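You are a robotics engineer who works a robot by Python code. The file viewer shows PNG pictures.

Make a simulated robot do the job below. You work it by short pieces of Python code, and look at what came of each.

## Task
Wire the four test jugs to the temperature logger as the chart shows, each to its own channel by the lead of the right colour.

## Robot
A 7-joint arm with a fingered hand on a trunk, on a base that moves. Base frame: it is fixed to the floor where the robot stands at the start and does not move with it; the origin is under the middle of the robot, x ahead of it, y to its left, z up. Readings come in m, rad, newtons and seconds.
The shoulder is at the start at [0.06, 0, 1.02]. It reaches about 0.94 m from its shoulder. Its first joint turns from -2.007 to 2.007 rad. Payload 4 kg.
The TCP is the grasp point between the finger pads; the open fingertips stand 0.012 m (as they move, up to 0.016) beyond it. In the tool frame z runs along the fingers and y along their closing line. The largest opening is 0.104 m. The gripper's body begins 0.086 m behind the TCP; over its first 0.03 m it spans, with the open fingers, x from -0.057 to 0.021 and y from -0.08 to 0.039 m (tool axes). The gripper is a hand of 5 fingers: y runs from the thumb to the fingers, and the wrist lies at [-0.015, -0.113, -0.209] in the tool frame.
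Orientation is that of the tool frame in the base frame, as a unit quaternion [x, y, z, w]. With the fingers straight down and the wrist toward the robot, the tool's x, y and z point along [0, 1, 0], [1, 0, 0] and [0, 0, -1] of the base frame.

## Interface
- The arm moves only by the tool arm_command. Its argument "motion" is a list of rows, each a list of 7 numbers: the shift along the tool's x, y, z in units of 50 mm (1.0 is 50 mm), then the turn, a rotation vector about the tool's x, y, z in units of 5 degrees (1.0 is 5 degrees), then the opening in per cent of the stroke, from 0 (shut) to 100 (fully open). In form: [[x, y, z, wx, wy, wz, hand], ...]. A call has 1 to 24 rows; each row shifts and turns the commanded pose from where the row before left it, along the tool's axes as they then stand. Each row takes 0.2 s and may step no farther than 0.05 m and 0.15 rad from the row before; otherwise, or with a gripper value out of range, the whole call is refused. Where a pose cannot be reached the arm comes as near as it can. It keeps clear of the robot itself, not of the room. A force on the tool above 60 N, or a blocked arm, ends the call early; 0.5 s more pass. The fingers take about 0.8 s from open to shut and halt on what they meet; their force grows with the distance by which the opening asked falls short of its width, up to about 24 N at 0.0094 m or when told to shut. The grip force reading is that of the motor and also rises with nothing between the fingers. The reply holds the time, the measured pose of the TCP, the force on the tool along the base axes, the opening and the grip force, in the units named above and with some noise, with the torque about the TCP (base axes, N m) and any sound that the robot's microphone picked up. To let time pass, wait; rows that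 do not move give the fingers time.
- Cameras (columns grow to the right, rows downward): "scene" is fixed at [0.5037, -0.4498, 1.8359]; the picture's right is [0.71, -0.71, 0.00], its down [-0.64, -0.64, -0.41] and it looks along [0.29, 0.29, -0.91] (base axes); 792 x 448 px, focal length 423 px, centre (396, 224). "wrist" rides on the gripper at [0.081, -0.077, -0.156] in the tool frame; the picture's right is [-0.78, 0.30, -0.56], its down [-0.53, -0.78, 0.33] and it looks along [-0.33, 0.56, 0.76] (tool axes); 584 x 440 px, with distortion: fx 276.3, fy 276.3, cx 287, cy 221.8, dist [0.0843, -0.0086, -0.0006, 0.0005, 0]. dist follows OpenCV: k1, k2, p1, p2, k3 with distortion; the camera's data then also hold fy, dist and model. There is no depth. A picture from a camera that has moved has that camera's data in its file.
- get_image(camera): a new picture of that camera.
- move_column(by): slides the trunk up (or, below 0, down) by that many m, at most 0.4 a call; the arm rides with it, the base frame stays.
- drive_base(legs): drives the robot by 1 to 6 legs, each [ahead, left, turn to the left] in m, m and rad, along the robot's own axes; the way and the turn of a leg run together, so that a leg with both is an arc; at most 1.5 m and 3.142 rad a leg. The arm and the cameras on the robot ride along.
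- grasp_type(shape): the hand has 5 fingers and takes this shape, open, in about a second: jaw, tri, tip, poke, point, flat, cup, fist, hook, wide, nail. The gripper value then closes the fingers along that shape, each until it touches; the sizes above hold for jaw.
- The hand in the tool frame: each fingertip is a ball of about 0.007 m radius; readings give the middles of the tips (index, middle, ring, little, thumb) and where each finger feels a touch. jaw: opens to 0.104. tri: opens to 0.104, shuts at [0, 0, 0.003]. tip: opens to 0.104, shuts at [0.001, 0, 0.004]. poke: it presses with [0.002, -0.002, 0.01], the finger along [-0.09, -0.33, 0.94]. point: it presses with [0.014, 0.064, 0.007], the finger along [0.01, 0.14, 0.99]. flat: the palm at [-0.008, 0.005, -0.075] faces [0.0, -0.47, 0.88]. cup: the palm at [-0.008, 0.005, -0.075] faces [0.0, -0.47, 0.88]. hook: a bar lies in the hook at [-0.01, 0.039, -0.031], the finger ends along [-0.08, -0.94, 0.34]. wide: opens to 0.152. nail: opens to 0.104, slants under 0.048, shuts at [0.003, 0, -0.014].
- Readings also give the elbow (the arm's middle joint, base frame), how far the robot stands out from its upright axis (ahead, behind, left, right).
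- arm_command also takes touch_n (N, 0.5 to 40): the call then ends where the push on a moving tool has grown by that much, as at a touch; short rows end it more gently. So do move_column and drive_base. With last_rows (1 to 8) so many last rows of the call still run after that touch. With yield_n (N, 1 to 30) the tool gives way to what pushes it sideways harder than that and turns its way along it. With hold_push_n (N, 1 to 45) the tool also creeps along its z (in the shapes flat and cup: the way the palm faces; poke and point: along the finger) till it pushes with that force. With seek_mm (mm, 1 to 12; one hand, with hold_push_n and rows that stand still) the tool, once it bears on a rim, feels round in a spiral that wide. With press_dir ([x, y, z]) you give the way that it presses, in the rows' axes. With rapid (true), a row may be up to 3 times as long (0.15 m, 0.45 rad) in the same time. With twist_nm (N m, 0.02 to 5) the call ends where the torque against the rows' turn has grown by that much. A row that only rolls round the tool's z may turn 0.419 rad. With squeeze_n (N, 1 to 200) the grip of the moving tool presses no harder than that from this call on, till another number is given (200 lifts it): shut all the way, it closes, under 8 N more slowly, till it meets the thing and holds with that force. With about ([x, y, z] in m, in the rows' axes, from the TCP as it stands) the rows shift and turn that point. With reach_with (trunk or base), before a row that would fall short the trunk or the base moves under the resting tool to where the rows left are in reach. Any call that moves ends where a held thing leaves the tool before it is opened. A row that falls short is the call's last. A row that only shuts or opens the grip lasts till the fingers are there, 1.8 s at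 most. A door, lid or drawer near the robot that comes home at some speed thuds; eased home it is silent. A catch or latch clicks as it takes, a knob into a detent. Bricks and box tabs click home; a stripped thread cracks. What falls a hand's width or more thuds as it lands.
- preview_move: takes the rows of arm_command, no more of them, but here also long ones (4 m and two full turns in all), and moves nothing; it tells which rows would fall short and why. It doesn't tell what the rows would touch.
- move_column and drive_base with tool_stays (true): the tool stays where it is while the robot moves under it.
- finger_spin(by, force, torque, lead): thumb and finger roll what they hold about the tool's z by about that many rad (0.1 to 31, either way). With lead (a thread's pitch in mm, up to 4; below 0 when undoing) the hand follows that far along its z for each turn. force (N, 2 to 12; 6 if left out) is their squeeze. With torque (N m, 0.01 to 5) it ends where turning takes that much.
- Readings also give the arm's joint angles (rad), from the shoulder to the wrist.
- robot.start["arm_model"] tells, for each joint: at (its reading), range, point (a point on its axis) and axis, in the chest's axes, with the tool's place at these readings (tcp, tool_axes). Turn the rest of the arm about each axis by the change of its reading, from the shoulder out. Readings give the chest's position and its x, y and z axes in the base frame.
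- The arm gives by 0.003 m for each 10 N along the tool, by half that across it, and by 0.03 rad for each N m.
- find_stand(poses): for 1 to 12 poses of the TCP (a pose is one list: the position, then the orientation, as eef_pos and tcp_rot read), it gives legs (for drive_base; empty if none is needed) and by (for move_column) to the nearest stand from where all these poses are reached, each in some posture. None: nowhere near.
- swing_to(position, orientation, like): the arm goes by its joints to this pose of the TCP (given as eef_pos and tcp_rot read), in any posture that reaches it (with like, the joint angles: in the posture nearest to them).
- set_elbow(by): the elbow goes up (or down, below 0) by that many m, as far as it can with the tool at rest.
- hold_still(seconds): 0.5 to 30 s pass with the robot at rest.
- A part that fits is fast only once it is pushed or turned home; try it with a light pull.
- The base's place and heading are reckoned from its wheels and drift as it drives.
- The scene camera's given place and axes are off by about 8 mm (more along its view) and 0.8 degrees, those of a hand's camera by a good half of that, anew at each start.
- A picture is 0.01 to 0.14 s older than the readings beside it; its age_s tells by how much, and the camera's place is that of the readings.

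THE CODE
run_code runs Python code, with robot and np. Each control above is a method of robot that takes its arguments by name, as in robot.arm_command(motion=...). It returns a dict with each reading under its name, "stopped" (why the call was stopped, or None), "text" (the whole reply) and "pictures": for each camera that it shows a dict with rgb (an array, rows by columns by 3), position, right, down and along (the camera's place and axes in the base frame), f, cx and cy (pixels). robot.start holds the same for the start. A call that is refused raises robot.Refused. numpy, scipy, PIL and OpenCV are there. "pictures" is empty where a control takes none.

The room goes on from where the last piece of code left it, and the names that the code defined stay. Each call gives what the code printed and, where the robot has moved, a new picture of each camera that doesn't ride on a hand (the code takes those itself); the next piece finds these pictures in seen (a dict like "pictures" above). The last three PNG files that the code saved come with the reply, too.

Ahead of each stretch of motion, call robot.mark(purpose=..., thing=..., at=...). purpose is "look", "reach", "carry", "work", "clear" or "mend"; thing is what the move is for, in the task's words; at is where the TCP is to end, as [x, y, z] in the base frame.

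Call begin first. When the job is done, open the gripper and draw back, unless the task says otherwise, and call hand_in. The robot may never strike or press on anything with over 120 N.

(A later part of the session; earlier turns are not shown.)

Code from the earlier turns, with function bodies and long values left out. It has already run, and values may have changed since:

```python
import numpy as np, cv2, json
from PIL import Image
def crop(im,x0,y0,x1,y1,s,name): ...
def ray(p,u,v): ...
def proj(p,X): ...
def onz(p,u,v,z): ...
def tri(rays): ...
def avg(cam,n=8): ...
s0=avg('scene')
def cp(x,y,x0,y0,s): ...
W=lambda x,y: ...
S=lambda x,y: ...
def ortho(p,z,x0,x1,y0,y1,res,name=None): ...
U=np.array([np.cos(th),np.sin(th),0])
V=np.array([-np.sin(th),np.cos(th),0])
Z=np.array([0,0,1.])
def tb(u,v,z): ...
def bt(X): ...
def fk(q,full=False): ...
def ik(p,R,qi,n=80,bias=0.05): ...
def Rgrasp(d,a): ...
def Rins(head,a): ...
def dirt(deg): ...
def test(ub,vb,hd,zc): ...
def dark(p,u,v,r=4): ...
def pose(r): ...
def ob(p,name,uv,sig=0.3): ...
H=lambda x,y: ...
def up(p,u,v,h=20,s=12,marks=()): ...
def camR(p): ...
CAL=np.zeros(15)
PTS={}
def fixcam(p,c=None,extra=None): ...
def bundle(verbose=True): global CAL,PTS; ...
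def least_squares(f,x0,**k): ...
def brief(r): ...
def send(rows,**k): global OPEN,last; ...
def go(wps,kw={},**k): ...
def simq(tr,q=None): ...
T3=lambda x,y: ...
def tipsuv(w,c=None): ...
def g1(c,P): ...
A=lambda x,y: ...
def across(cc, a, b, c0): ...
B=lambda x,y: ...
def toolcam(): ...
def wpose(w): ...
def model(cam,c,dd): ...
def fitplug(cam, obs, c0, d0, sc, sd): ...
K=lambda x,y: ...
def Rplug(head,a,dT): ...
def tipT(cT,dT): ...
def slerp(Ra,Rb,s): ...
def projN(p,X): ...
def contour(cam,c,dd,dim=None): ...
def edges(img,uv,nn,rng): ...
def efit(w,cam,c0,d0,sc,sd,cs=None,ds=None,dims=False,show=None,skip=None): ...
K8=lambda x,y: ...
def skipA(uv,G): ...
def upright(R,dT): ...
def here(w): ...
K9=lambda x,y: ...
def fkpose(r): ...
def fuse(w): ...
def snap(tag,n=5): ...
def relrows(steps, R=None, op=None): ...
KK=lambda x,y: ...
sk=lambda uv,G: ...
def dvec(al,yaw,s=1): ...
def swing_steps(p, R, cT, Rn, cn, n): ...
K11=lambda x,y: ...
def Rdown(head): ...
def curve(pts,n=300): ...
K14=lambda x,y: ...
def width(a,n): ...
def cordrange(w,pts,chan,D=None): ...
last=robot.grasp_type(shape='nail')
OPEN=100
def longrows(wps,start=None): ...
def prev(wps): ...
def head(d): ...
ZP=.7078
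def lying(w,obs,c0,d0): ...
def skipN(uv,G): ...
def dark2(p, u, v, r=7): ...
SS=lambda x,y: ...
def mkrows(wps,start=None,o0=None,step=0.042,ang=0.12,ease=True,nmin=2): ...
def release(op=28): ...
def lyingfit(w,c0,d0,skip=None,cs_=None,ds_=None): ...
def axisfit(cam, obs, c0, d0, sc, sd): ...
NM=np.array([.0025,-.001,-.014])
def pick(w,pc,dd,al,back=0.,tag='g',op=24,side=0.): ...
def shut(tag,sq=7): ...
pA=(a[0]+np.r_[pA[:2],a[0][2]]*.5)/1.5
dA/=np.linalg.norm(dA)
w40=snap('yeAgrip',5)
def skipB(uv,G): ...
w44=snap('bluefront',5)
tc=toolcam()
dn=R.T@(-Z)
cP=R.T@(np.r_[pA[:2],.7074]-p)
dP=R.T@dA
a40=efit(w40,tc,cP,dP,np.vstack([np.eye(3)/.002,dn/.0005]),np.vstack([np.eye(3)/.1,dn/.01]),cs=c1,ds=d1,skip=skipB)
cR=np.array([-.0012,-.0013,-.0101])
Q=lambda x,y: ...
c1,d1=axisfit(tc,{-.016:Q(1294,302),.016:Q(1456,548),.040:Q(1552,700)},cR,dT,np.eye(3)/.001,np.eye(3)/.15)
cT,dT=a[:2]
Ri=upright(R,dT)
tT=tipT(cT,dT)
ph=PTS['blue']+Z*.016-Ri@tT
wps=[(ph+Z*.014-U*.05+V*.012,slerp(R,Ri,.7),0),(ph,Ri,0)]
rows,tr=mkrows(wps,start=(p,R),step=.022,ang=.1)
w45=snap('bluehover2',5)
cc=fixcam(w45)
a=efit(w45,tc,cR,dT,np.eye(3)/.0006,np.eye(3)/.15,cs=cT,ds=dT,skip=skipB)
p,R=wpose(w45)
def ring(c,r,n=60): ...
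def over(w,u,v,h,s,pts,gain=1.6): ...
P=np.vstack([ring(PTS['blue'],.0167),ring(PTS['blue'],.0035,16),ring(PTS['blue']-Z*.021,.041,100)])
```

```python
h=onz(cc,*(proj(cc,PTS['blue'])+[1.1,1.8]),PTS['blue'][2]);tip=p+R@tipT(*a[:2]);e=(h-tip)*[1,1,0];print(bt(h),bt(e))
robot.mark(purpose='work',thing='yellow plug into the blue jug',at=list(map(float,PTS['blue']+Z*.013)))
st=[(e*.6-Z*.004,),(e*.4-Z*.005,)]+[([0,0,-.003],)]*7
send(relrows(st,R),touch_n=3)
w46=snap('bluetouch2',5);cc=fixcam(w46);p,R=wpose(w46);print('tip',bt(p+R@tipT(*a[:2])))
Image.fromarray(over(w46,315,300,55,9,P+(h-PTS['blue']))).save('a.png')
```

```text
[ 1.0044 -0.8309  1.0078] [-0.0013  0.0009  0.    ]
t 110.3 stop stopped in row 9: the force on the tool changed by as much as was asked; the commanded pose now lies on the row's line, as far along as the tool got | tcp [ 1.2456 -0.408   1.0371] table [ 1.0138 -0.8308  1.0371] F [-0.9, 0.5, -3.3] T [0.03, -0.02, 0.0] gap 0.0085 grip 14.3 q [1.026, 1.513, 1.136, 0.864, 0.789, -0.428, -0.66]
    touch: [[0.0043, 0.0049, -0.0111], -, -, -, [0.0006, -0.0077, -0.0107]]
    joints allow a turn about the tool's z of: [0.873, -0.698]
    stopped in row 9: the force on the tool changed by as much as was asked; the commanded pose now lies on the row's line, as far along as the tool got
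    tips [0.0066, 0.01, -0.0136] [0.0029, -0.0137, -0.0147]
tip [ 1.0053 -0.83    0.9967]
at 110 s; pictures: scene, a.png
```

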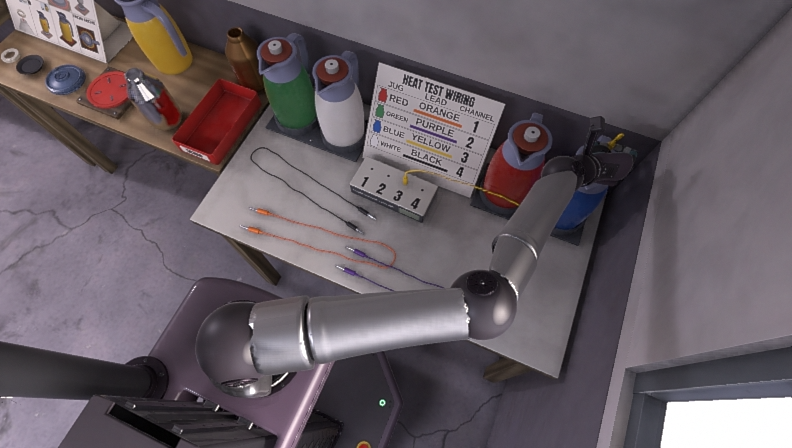

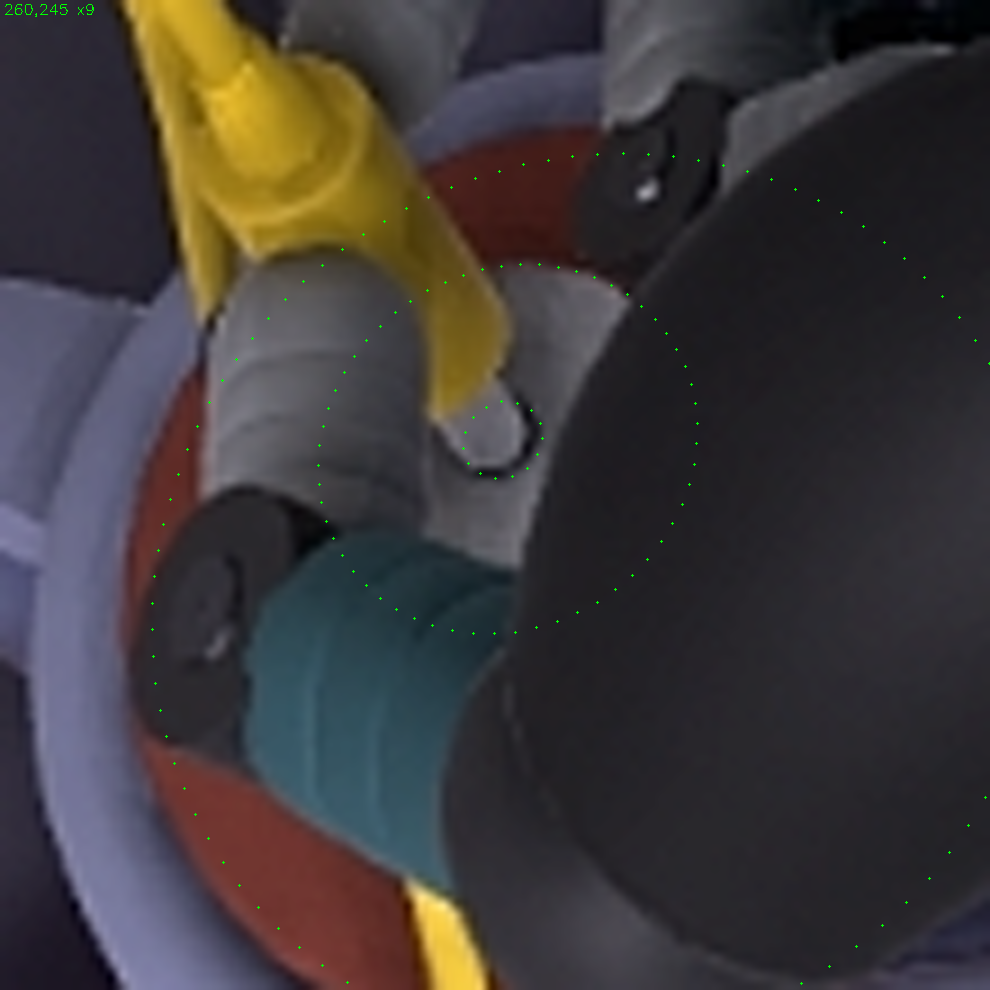

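```python
st=[([-.0004,.0002,-.004],)]+[([0,0,-.004],)]*5+[([0,0,-.002],)]*3+[([0,0,0],)]*2
send(relrows(st,R),touch_n=19)
w47=snap('bluepush',5);cc=fixcam(w47);p,R=wpose(w47);print('tip',bt(p+R@tipT(*a[:2])))
Image.fromarray(over(w47,310,285,50,9,P+(h-PTS['blue']))).save('a.png')
```

```text
t 112.8 stop None | tcp [ 1.2454 -0.4117  1.0167] table [ 1.0122 -0.8342  1.0167] F [2.3, -0.7, 15.8] T [-0.1, 0.1, -0.03] gap 0.0092 grip 22.7 q [1.016, 1.559, 1.133, 0.831, 0.705, -0.41, -0.6]
    mean force: [2.84, -0.91, 15.75]
    touch: [[-0.0001, 0.0036, -0.0101], -, -, -, [0.0034, -0.0083, -0.012]]
    joints allow a turn about the tool's z of: [0.873, -0.524]
    heard: snap
    tips [0.004, 0.0102, -0.0152] [0.0047, -0.0136, -0.0143]
tip [ 1.004  -0.8338  0.976 ]
at 113 s; pictures: scene, a.png
```

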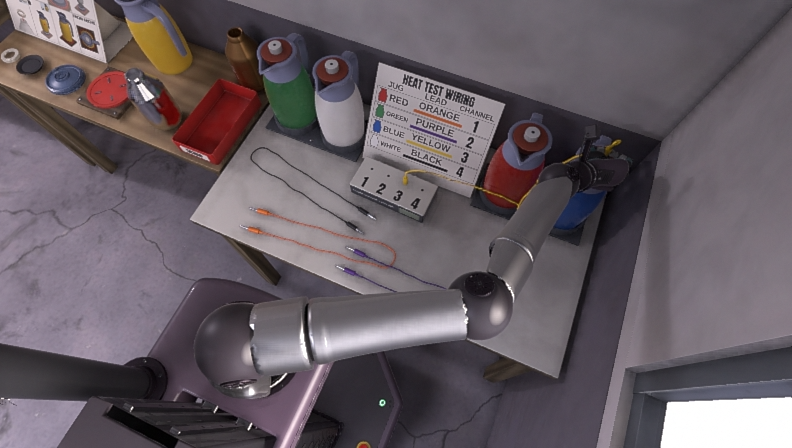

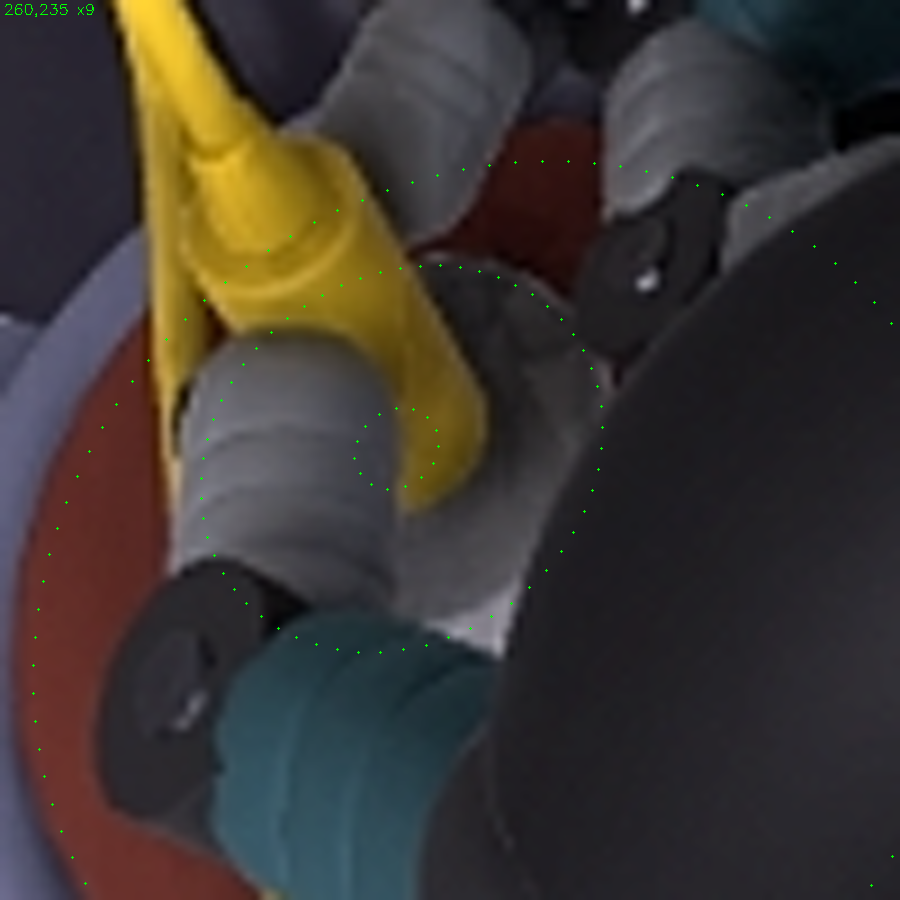

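```python
def pulltest(F=None,target=-4.,k=1.55):
    F=last['contact_force'][2] if F is None else F;dz=(F-target)/k/1000
    return send(relrows([([0,0,dz*.55],),([0,0,dz*.45],),([0,0,0],),([0,0,0],),([0,0,0],)]))
pulltest()
w48=snap('bluepull',4)
Image.fromarray(over(w48,310,285,50,7,P+(h-PTS['blue']))).save('a.png')
cs=fixcam(s0);s=avg('scene',6);crop(s['rgb'],320,190,520,340,8,'b.png')
```

```text
t 114.4 stop None | tcp [ 1.2457 -0.4083  1.023 ] table [ 1.0137 -0.8311  1.023 ] F [2.1, 1.0, 0.2] T [0.03, 0.0, 0.02] gap 0.0072 grip 22.8 q [1.021, 1.541, 1.127, 0.85, 0.735, -0.415, -0.611]
    mean force: [1.73, -0.08, -0.54]
    touch: [[0.0014, 0.0043, -0.0098], -, -, -, [-0.001, -0.0082, -0.0108]]
    joints allow a turn about the tool's z of: [0.873, -0.524]
    tips [0.0038, 0.0097, -0.0128] [-0.0005, -0.0131, -0.0143]
at 114 s; pictures: scene, a.png, b.png
```

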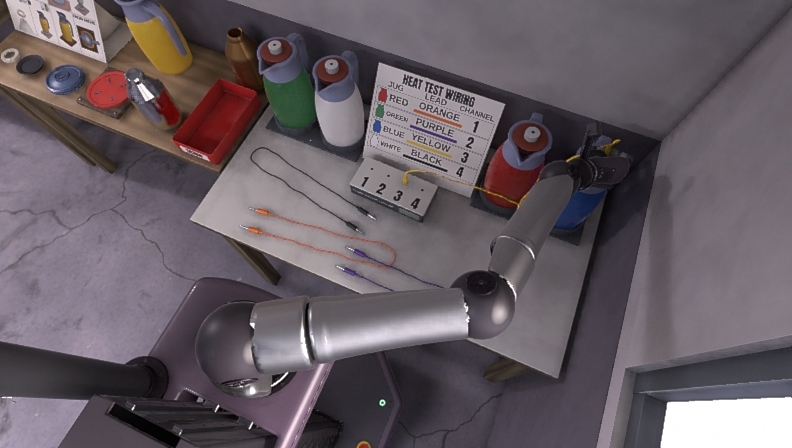

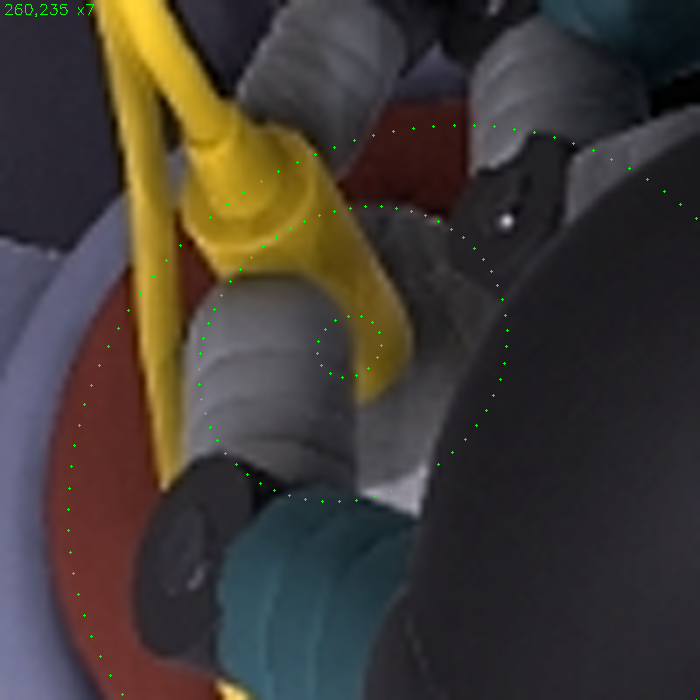

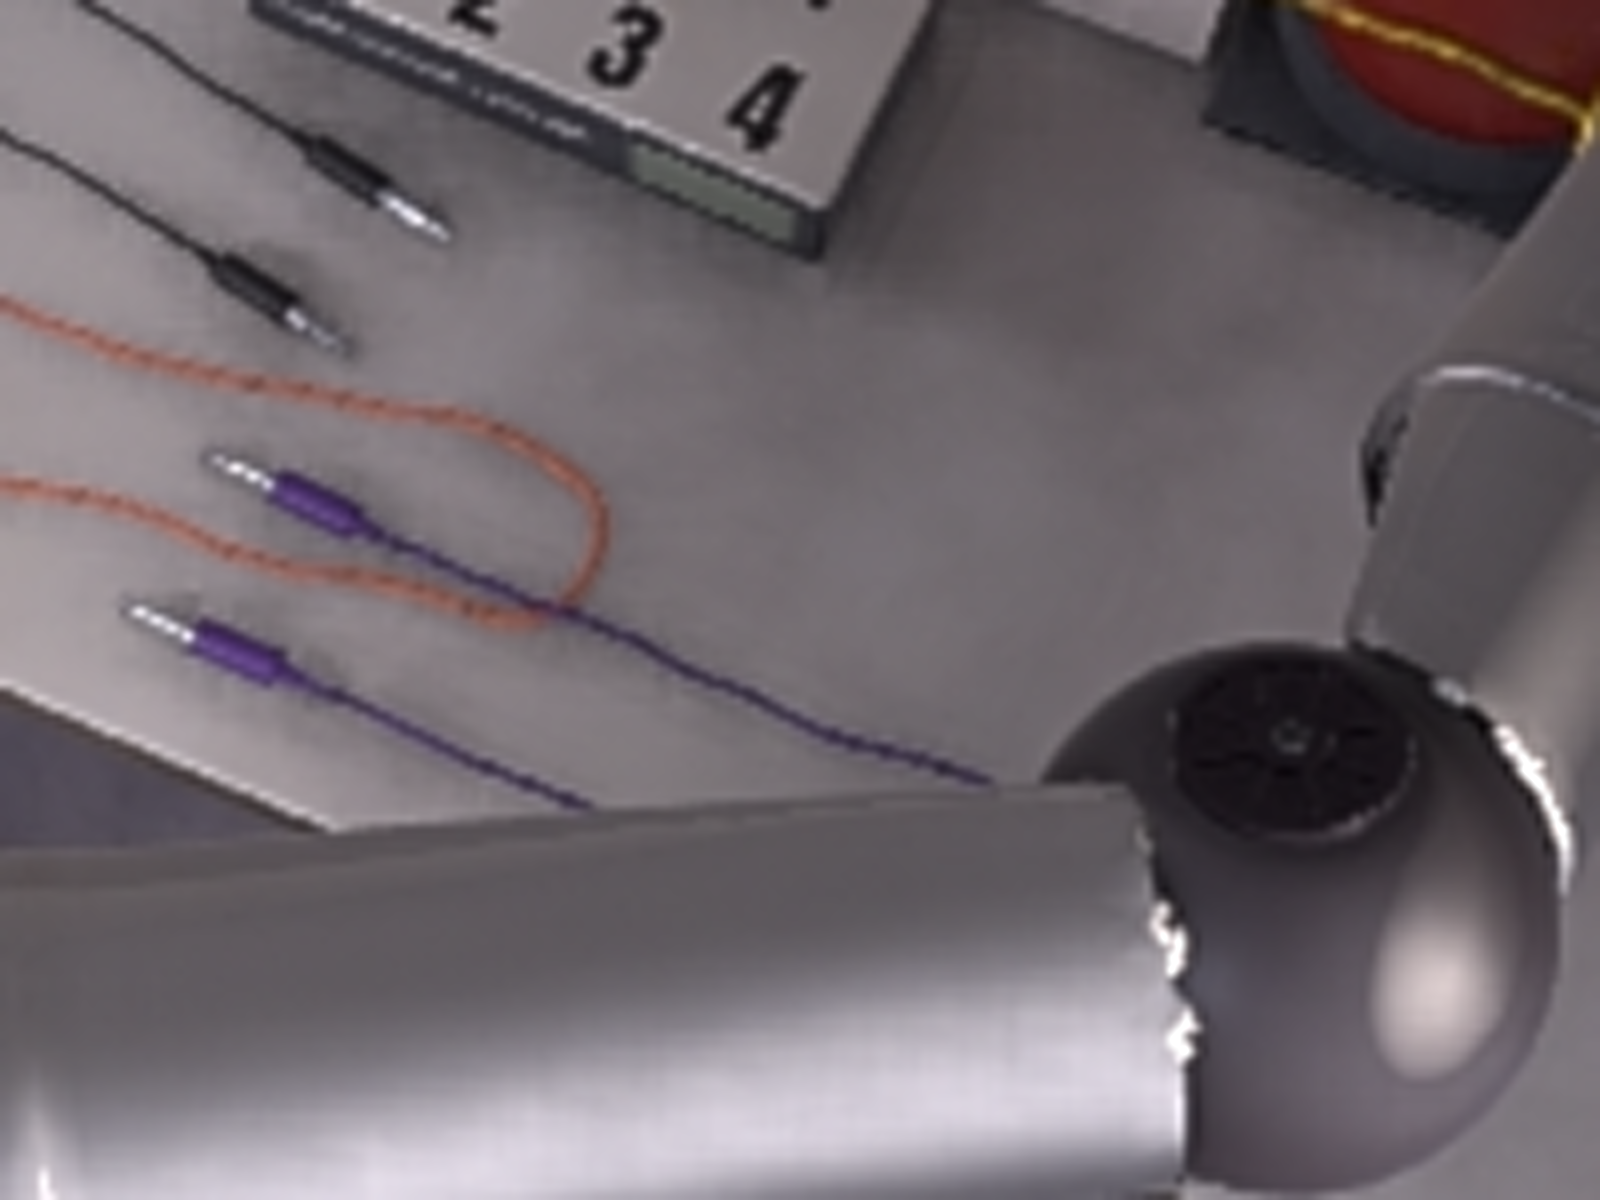

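```python
send(relrows([([0,0,.003],),([0,0,0],),([0,0,0],),([0,0,0],)]))
SS=lambda x,y:cp(x,y,320,190,8)
pP=onz(cs,*SS(238,652),ZP);dP=onz(cs,*SS(122,606),ZP)-onz(cs,*SS(290,672),ZP);dP/=np.linalg.norm(dP);print(bt(pP),head(dP))
AL=30;Rg=Rgrasp(dP,AL);pg=pP-Rg@NM
p,R=pose(last);hd=R[:,2]*[1,1,0];hd/=np.linalg.norm(hd)
w_a=[(p-hd*.06+Z*.03,R,28),(tb(.80,-.70,1.02),slerp(R,Rg,.25),28),(tb(.64,-.42,.83),slerp(R,Rg,.85),26),(pg+Z*.03,Rg,24)]
Ri=Rins(-25,AL)
w_b=[(pg,Rg,24),(pg+Z*.06+U*.02,Rg,0),(tb(.78,-.36,.83),slerp(Rg,Ri,.7),0),(PTS['h2']+Z*.06-Ri@NM,Ri,0),(PTS['h2']+Z*.01-Ri@NM,Ri,0)]
prev(w_a+w_b)
TR=mkrows(w_a)[1]+mkrows(w_b,start=w_a[-1][:2])[1]
for (q,e),(pp,RR) in list(zip(simq(TR),TR))[::3]: print(np.round(q,2),round(e,4),np.round(bt(pp),2))
```

```text
t 115.2 stop None | tcp [ 1.2455 -0.4083  1.023 ] table [ 1.0136 -0.8311  1.023 ] F [4.1, 0.5, -3.2] T [0.03, 0.01, 0.02] gap 0.0071 grip 23.3 q [1.023, 1.538, 1.126, 0.857, 0.735, -0.419, -0.609]
    mean force: [3.2, -0.03, -2.84]
    touch: [[0.0017, 0.0048, -0.01], -, -, -, [-0.0006, -0.0084, -0.0104]]
    joints allow a turn about the tool's z of: [0.873, -0.524]
    tips [0.0046, 0.0103, -0.0135] [0.0007, -0.0133, -0.0148]
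[ 0.5929 -0.3452  0.7078] 91.5665889531763
every row is in reach
[ 1.08  1.5   1.13  0.94  0.72 -0.44 -0.59] 0.0 [ 0.99 -0.84  1.04]
[ 1.42  1.41  1.18  1.47  0.48 -0.52 -0.43] 0.0 [ 0.89 -0.79  1.05]
[ 1.68  1.39  1.15  1.86  0.24 -0.42 -0.47] 0.0 [ 0.8  -0.69  1.02]
[ 1.79  1.43  1.06  2.07  0.02 -0.3  -0.59] 0.0 [ 0.73 -0.59  0.97]
[ 1.73  1.52  0.88  2.15 -0.19 -0.25 -0.74] 0.0 [ 0.68 -0.49  0.89]
[ 1.58  1.68  0.67  2.13 -0.36 -0.3  -0.87] 0.0 [ 0.63 -0.4   0.81]
[ 1.46  1.87  0.54  2.   -0.47 -0.34 -0.94] 0.0 [ 0.59 -0.34  0.72]
[ 1.38  1.78  0.59  2.05 -0.41 -0.37 -0.89] 0.0 [ 0.61 -0.34  0.75]
[ 1.23  1.64  0.65  2.09 -0.33 -0.43 -0.88] 0.0 [ 0.65 -0.34  0.79]
[ 1.04  1.49  0.65  2.12 -0.32 -0.6  -1.  ] 0.0 [ 0.69 -0.35  0.81]
[ 0.83  1.4   0.59  2.09 -0.34 -0.79 -1.2 ] 0.0 [ 0.73 -0.36  0.83]
[ 0.67  1.38  0.52  2.   -0.37 -0.89 -1.37] 0.0 [ 0.78 -0.36  0.83]
[ 0.45  1.43  0.44  1.74 -0.39 -0.91 -1.56] 0.0 [ 0.87 -0.34  0.82]
[ 0.36  1.56  0.39  1.53 -0.44 -0.91 -1.6 ] 0.0 [ 0.91 -0.34  0.78]
at 115 s; pictures: scene
```

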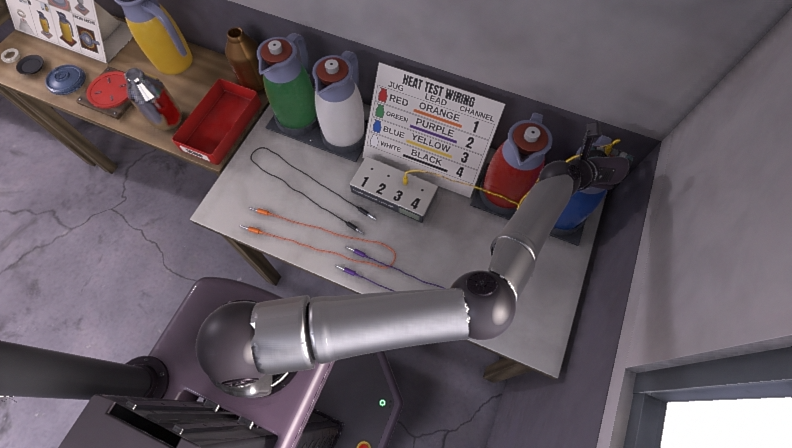

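```python
robot.mark(purpose='clear',thing='yellow plug in the blue jug',at=list(map(float,w_a[0][0])))
release()
go([w_a[0]],step=.025)
w49=snap('blueclear',4)
crop(np.clip(w49['rgb']*1.4,0,255).astype(np.uint8),100,120,500,440,3,'a.png')
```

```text
t 117.7 stop None | tcp [ 1.244  -0.4083  1.0231] table [ 1.0122 -0.8305  1.0231] F [0.4, 0.1, -1.4] T [0.01, -0.02, -0.01] gap 0.0293 grip 0.2 q [1.023, 1.538, 1.126, 0.859, 0.731, -0.421, -0.607]
    mean force: [0.71, -0.02, -0.4]
    joints allow a turn about the tool's z of: [0.873, -0.524]
    tips [0.0029, 0.0221, -0.0131] [0.002, -0.0232, -0.0149]
t 118.8 stop None | tcp [ 1.1914 -0.435   1.0539] table [ 0.9535 -0.8364  1.0539] F [-0.1, -0.3, -0.1] T [-0.01, 0.0, 0.01] gap 0.0293 grip 0.2 q [1.213, 1.435, 1.141, 1.134, 0.668, -0.471, -0.525]
    joints allow a turn about the tool's z of: [1.396, -0.873]
    tips [0.0029, 0.0221, -0.0131] [0.002, -0.0232, -0.0149]
    rows 3 miss mm [-0.2722 -0.1941  0.9   ] deg 0.15
at 119 s; pictures: scene, a.png
```

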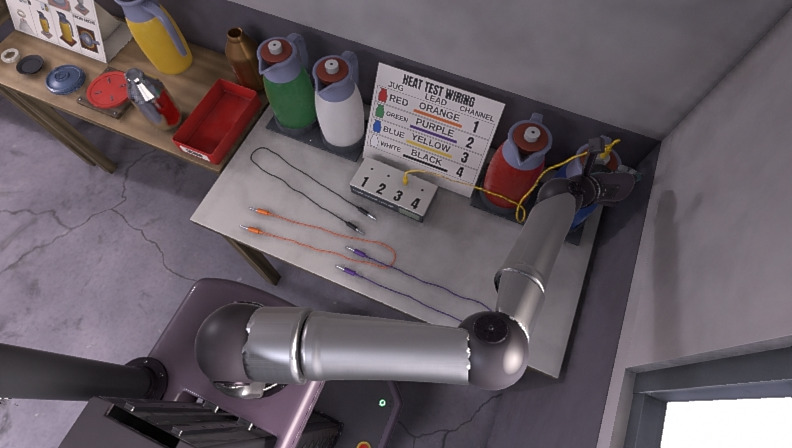

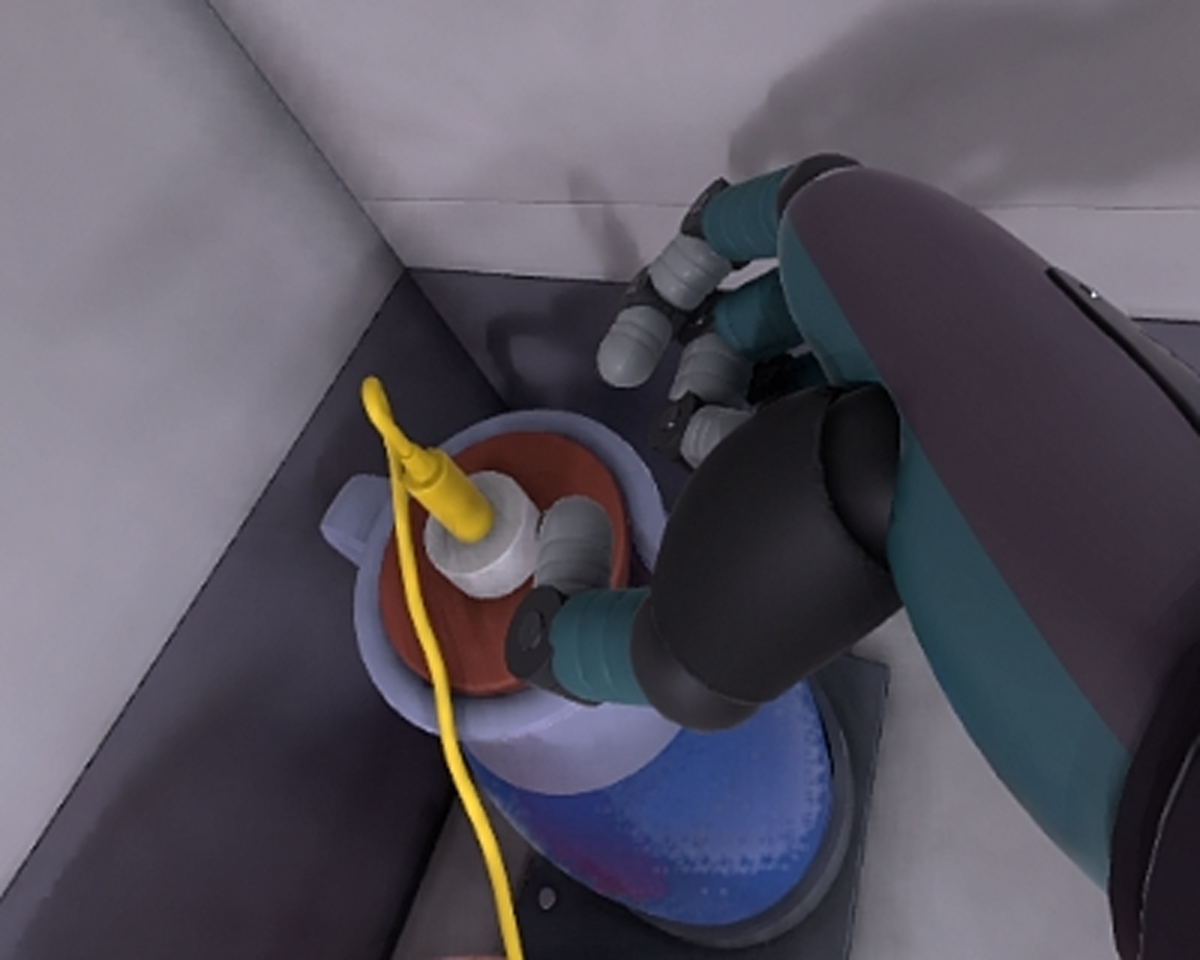

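```python
robot.mark(purpose='reach',thing='purple lead, plug for channel 2',at=list(map(float,pg)))
w_a2=[(tb(.80,-.71,1.02),slerp(R,Rg,.25),28)]+w_a[2:]
if prev(w_a2): go(w_a2)
w50=snap('puAhover',5);cc=fixcam(w50)
Image.fromarray(up(w50,280,280,80,7,tipsuv(w50)+[proj(cc,pP+dP*s) for s in(-.016,0,.016,.046)])).save('a.png')
crop(w50['rgb'],0,0,584,440,3,'b.png')
```

```text
every row is in reach
t 123.6 stop None | tcp [ 0.6784 -0.1041  0.725 ] table [ 0.5948 -0.3424  0.725 ] F [0.1, 0.1, -0.3] T [-0.01, -0.04, -0.01] gap 0.0253 grip 0.0 q [1.517, 1.895, 0.572, 2.004, -0.326, -0.312, -1.121]
    joints allow a turn about the tool's z of: [0.698, -0.524]
    tips [0.0022, 0.02, -0.0137] [0.0012, -0.0206, -0.0149]
    rows 18 miss mm [ 1.7567 -1.5342  0.5744] deg 0.16
at 124 s; pictures: scene, a.png, b.png
```

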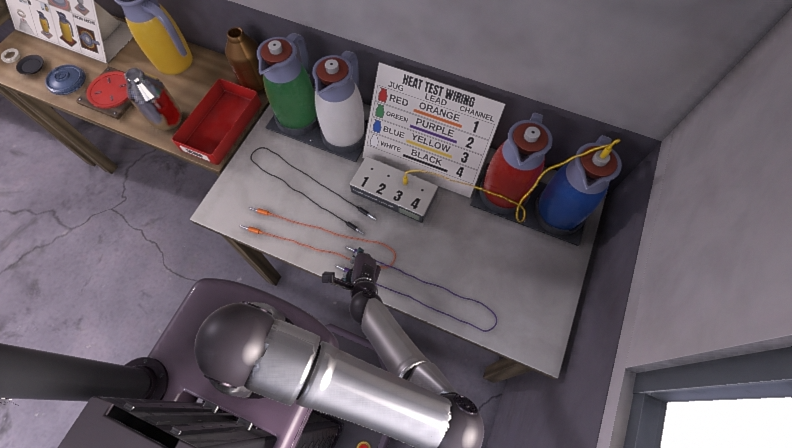

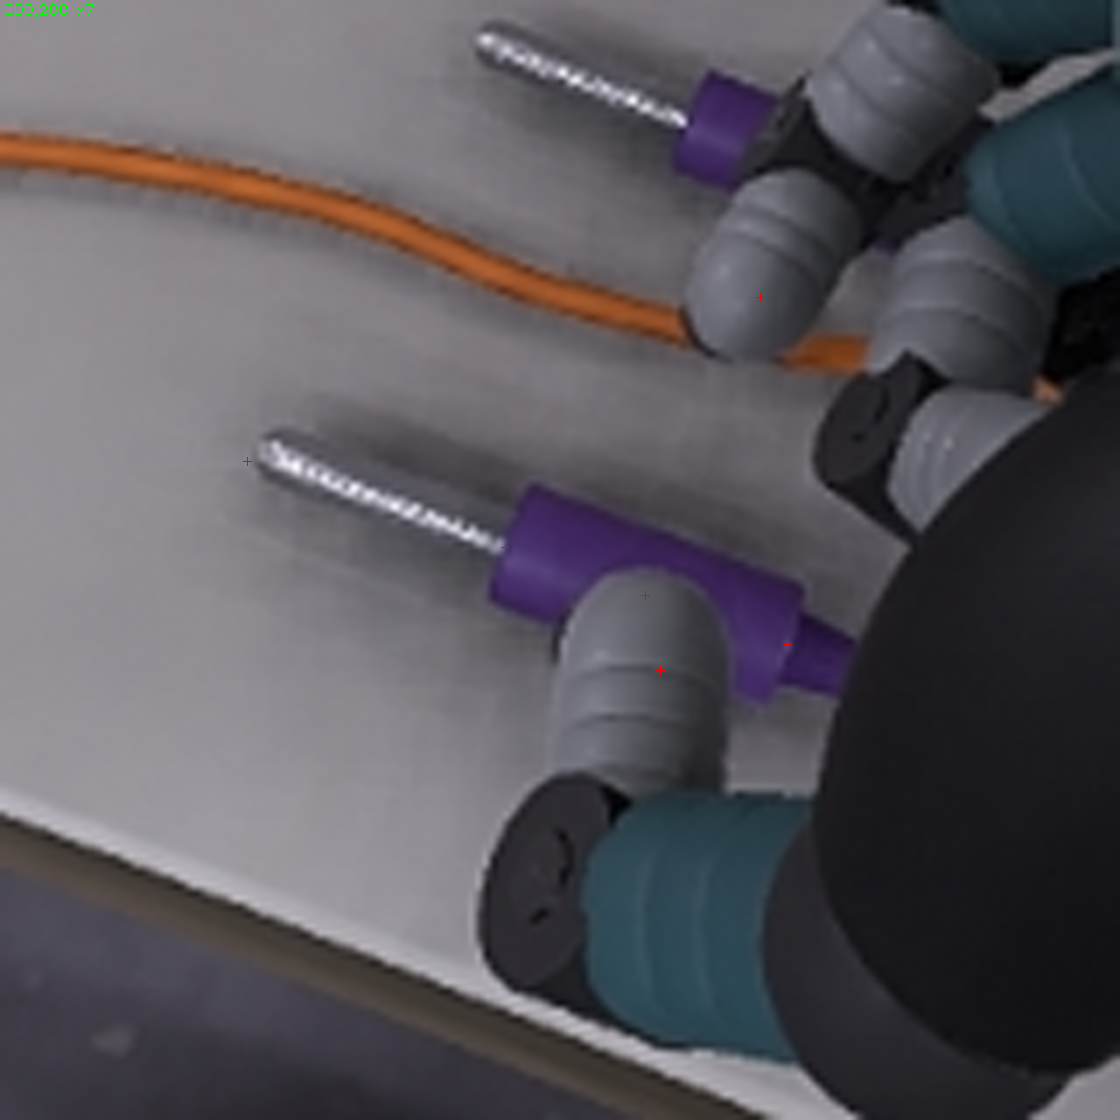

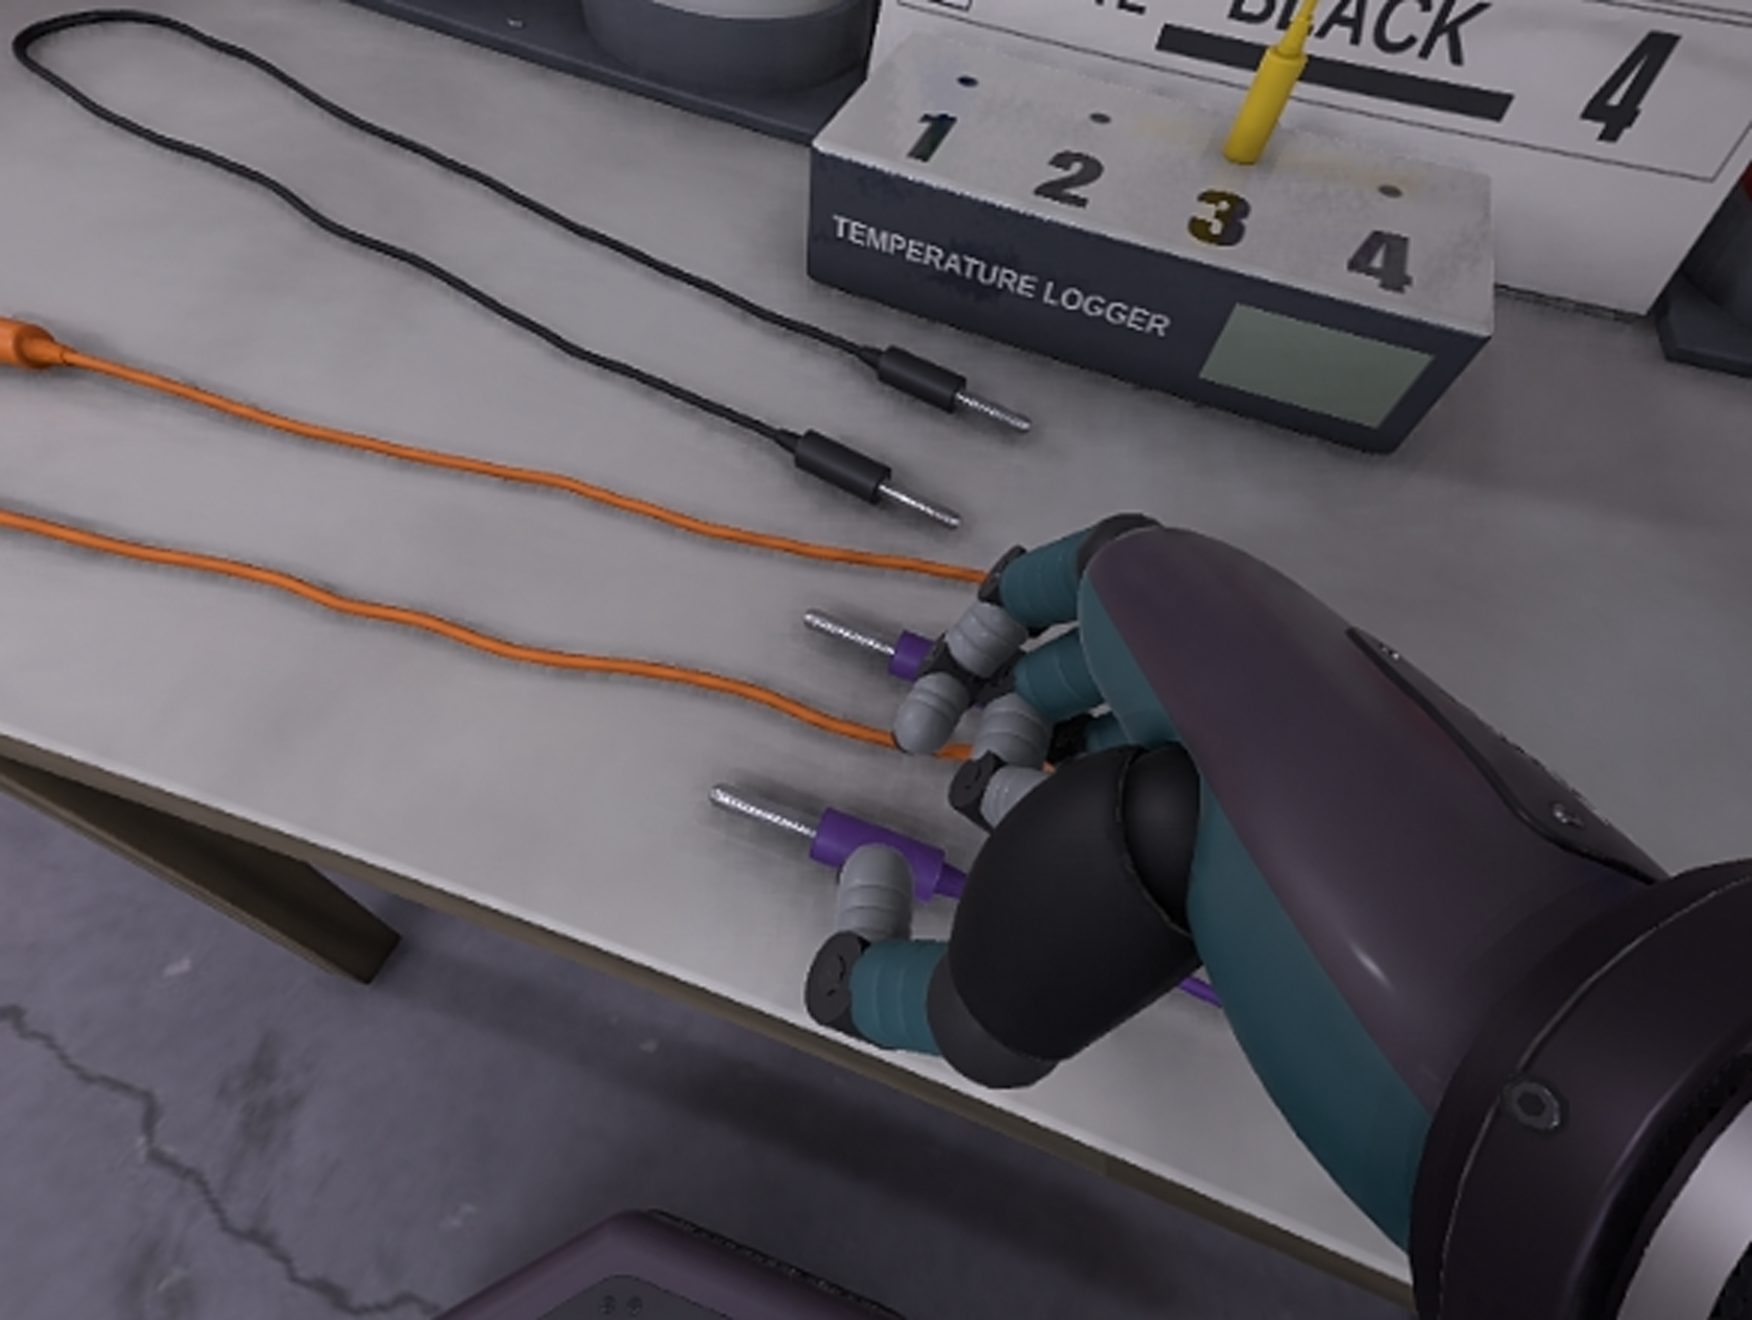

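```python
for n,a_ in zip(('h1','h2','h4'),((967,80),(1100,118),(1390,190))): ob(w50,n,dark2(w50,*T3(*a_),r=7))
bundle(False);tc=toolcam();cs=fixcam(s0);print(CAL,{k:bt(PTS[k]) for k in('h1','h2','h4')})
Q=lambda x,y:cp(x,y,200,200,7)
pP,dP=lying(w50,{'ft':Q(529,483),'fb':Q(489,600),'rt':Q(806,586),'rb':Q(765,705),'tip':Q(256,446)},pP,dP)
def shut(tag,sq=7):
    dn=pose(last)[1].T@(-Z)
    send([[0,0,0,0,0,0,OPEN]]*2+[[0,0,0,0,0,0,0]]*4,squeeze_n=sq,hold_push_n=3,press_dir=[float(x) for x in dn])
    w=snap(tag+'grip',5);p,R=wpose(w)
    print('    ball heights',[round((p+R@np.array(last['fingertips'][i]))[2]-.7009,4) for i in(0,4)]);return w
w51,pg=pick(w50,pP,dP,AL,back=.001,tag='puA',op=22);print(pg)
w52=shut('puA')
Image.fromarray(np.hstack([up(w51,280,270,55,8),up(w52,280,270,55,8)])).save('a.png')
```

```text
[-0.0031  0.0001 -0.0085 -0.0007 -0.0039 -0.0052  0.0005 -0.0017 -0.0041
 -0.0027  0.004  -0.0018  0.0008 -0.0047 -0.0039] {'h1': array([ 0.8949, -0.2763,  0.7561]), 'h2': array([ 0.8927, -0.3312,  0.7561]), 'h4': array([ 0.8882, -0.441 ,  0.756 ])}
  res px [ 0.2 -0.5 -0.5  0.2  0.2 -0.4  0.1  0.5 -0.1  0. ]
  at [ 0.5933 -0.3452  0.7078] head 89.65758624502766
t 124.4 stop None | tcp [ 0.6756 -0.1036  0.7019] table [ 0.5924 -0.3409  0.7019] F [-0.4, -0.4, 0.0] T [0.03, 0.02, 0.0] gap 0.0221 grip 0.1 q [1.553, 1.972, 0.552, 1.944, -0.372, -0.316, -1.122]
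    joints allow a turn about the tool's z of: [0.349, -0.175]
    tips [0.0022, 0.0188, -0.0128] [0.0028, -0.0185, -0.0146]
t 126.1 stop stopped in row 4: the force on the tool changed by as much as was asked; the commanded pose now lies on the row's line, as far along as the tool got | tcp [ 0.6767 -0.1035  0.6951] table [ 0.5935 -0.3412  0.6951] F [-1.0, 0.7, 1.5] T [-0.02, -0.01, -0.01] gap 0.0228 grip 0.2 q [1.524, 1.974, 0.536, 1.916, -0.466, -0.319, -1.012]
    joints allow a turn about the tool's z of: [0.524, 0.0]
    stopped in row 4: the force on the tool changed by as much as was asked; the commanded pose now lies on the row's line, as far along as the tool got
    tips [0.0027, 0.0191, -0.0139] [0.0028, -0.0185, -0.0146]
[ 0.6776 -0.1034  0.6944]
t 128.4 stop None | tcp [ 0.676  -0.1043  0.6952] table [ 0.5925 -0.3417  0.6952] F [-1.6, -0.1, 3.2] T [0.02, -0.06, 0.0] gap 0.0059 grip 6.4 q [1.529, 1.976, 0.534, 1.916, -0.469, -0.318, -1.014]
    mean force: [0.71, 0.17, 2.77]
    touch: [[0.0035, 0.0034, -0.012], -, -, -, [0.0031, -0.0091, -0.0138]]
    joints allow a turn about the tool's z of: [0.524, 0.0]
    tips [0.003, 0.0089, -0.0127] [0.0028, -0.015, -0.0162]
    ball heights [np.float64(0.007), np.float64(0.0099)]
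at 128 s; pictures: scene, a.png
```

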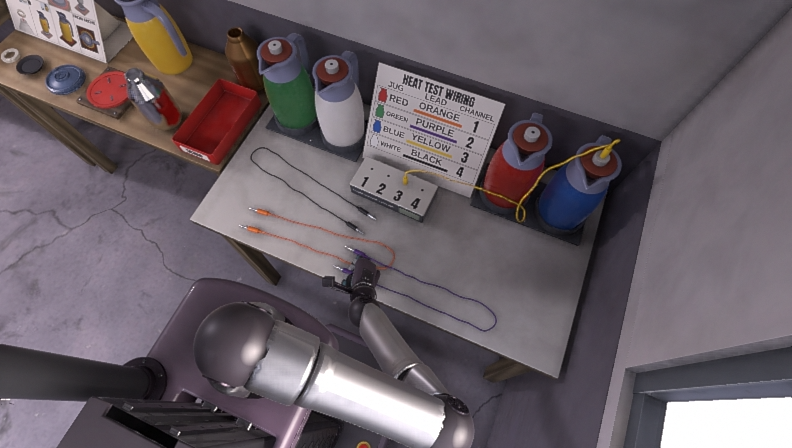

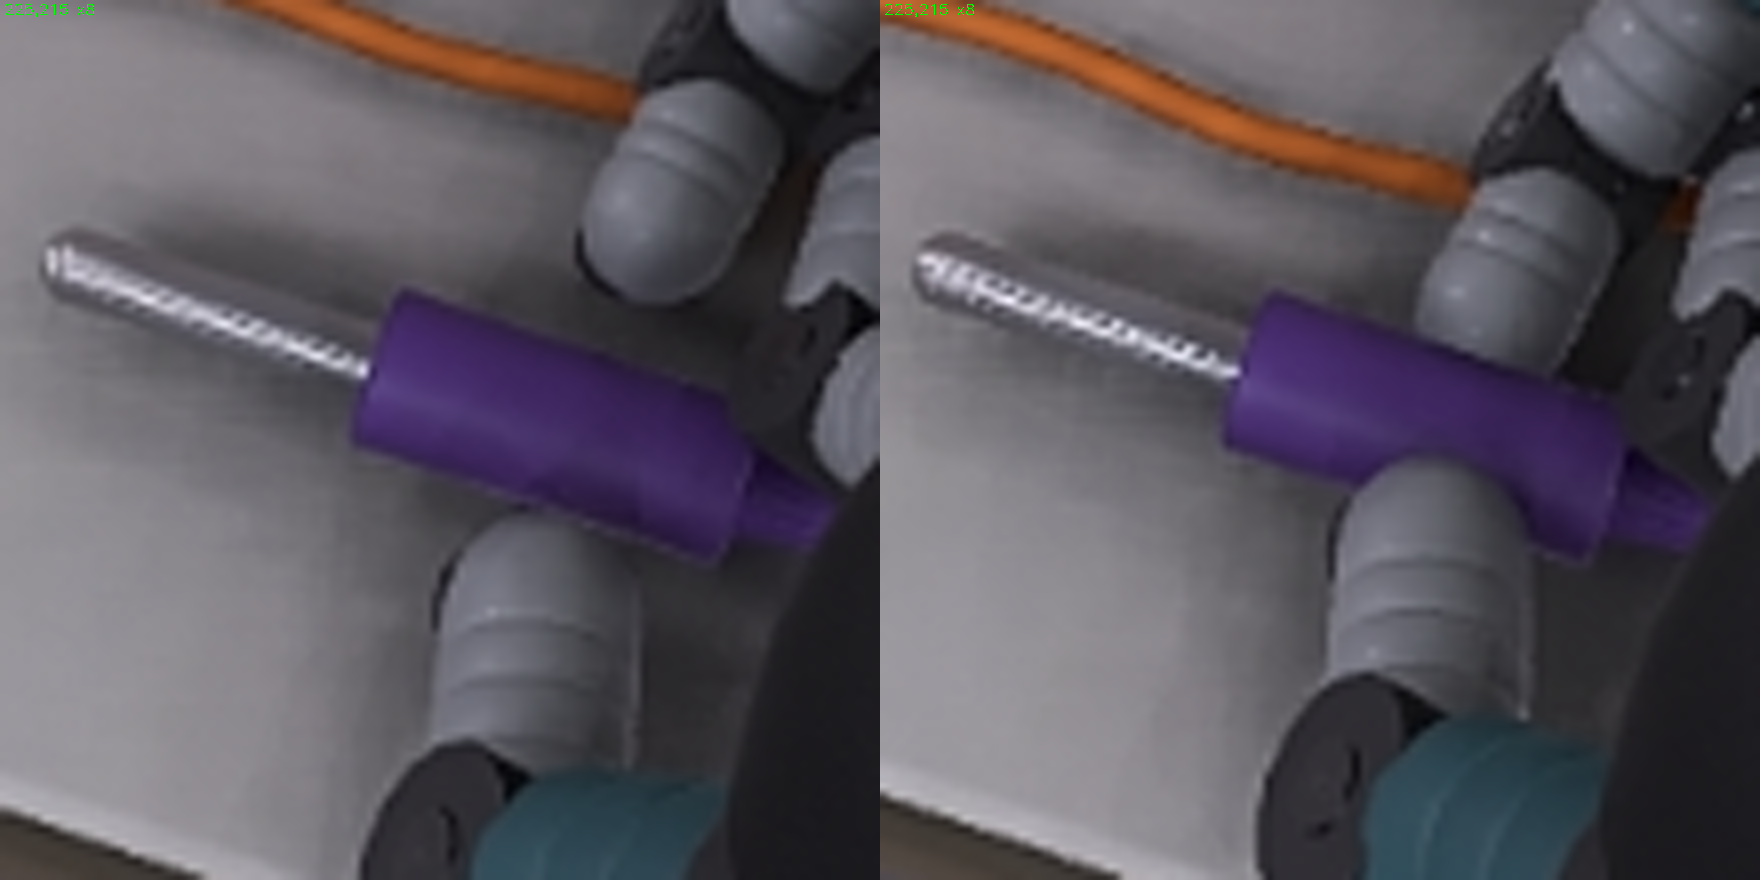

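```python
def tablefit(w,obs,pc,dd):
    p,R=wpose(w);dn=R.T@(-Z)
    c,d=fitplug(tc,obs,R.T@(np.r_[pc[:2],ZP]-p),R.T@dd,np.vstack([np.eye(3)/.003,dn/.0007]),np.vstack([np.eye(3)/.2,dn/.005]));print('  in hand',c,d);return c,d
Q=lambda x,y:cp(x-880,y,225,215,8)
cR,dR=tablefit(w52,{'ft':Q(1273,290),'fb':Q(1222,443),'rb':Q(1590,564),'tip':Q(912,258)},pP,dP)
robot.mark(purpose='carry',thing='purple lead, plug for channel 2',at=list(map(float,PTS['h2']+Z*.06)))
def lift(sq=12):
    send(relrows([([0,0,.005],),([0,0,.009],),([0,0,.014],)],op=0),squeeze_n=sq)
    return sq if last['grip_force']>8 else 23
sq=lift()
w53=snap('puAlift',4)
cT,dT=cR,dvec(28,-2.5)
Ri=Rplug(-25,AL,dT);p,R=wpose(w53);tT=tipT(cT,dT)
ph=PTS['h2']+Z*.014-Ri@tT
wps=[(p+Z*.045+U*.035,slerp(R,Ri,.18),0),(tb(.77,-.355,.825),slerp(R,Ri,.7),0),(ph,Ri,0)]
rows,tr=mkrows(wps,start=(p,R),step=.032,ang=.11)
print([np.round(bt(pp+RR@tT),3) for pp,RR in tr[::2]])
if last['finger_gap']>.003 and prev(wps): send(rows,squeeze_n=sq)
w54=snap('h2hover',5);cc=fixcam(w54)
Image.fromarray(up(w54,265,270,85,7,[proj(tc,x) for x in model(tc,cR,dR).values()]+[proj(cc,PTS['h2'])])).save('a.png')
crop(w54['rgb'],0,0,584,440,2,'b.png')
```

```text
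res px [-0.  -0.4 -0.   0.2 -0.1  0.   0.2  0.2]
  in hand [ 0.0054 -0.0022 -0.0113] [ 0.8663 -0.013   0.4994]
t 129.5 stop None | tcp [ 0.6751 -0.1039  0.7214] table [ 0.5918 -0.341   0.7214] F [-0.6, -0.1, 0.3] T [-0.01, 0.02, 0.01] gap 0.0037 grip 5.3 q [1.503, 1.904, 0.545, 1.998, -0.429, -0.356, -0.998]
    touch: [[0.0035, 0.004, -0.0111], -, -, -, [0.0023, -0.0085, -0.0128]]
    joints allow a turn about the tool's z of: [0.873, -0.349]
    tips [0.0039, 0.0088, -0.0121] [0.0022, -0.0139, -0.0139]
[array([ 0.592, -0.295,  0.742]), array([ 0.608, -0.295,  0.764]), array([ 0.63 , -0.298,  0.776]), array([ 0.656, -0.304,  0.785]), array([ 0.687, -0.314,  0.791]), array([ 0.723, -0.324,  0.792]), array([ 0.765, -0.333,  0.788]), array([ 0.819, -0.334,  0.781]), array([ 0.878, -0.332,  0.773])]
every row is in reach
t 134.4 stop None | tcp [0.9633 0.0159 0.8166] table [ 0.9039 -0.3335  0.8166] F [-0.4, 0.3, -0.1] T [0.06, 0.01, -0.01] gap 0.0033 grip 9.8 q [0.531, 1.581, 0.579, 1.6, -0.513, -0.883, -1.782]
    touch: [[0.0029, 0.0038, -0.0111], -, -, -, [0.0011, -0.0094, -0.0118]]
    joints allow a turn about the tool's z of: [0.698, -3.491]
    tips [0.0045, 0.0076, -0.0118] [0.0001, -0.014, -0.013]
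at 134 s; pictures: scene, a.png, b.png
```

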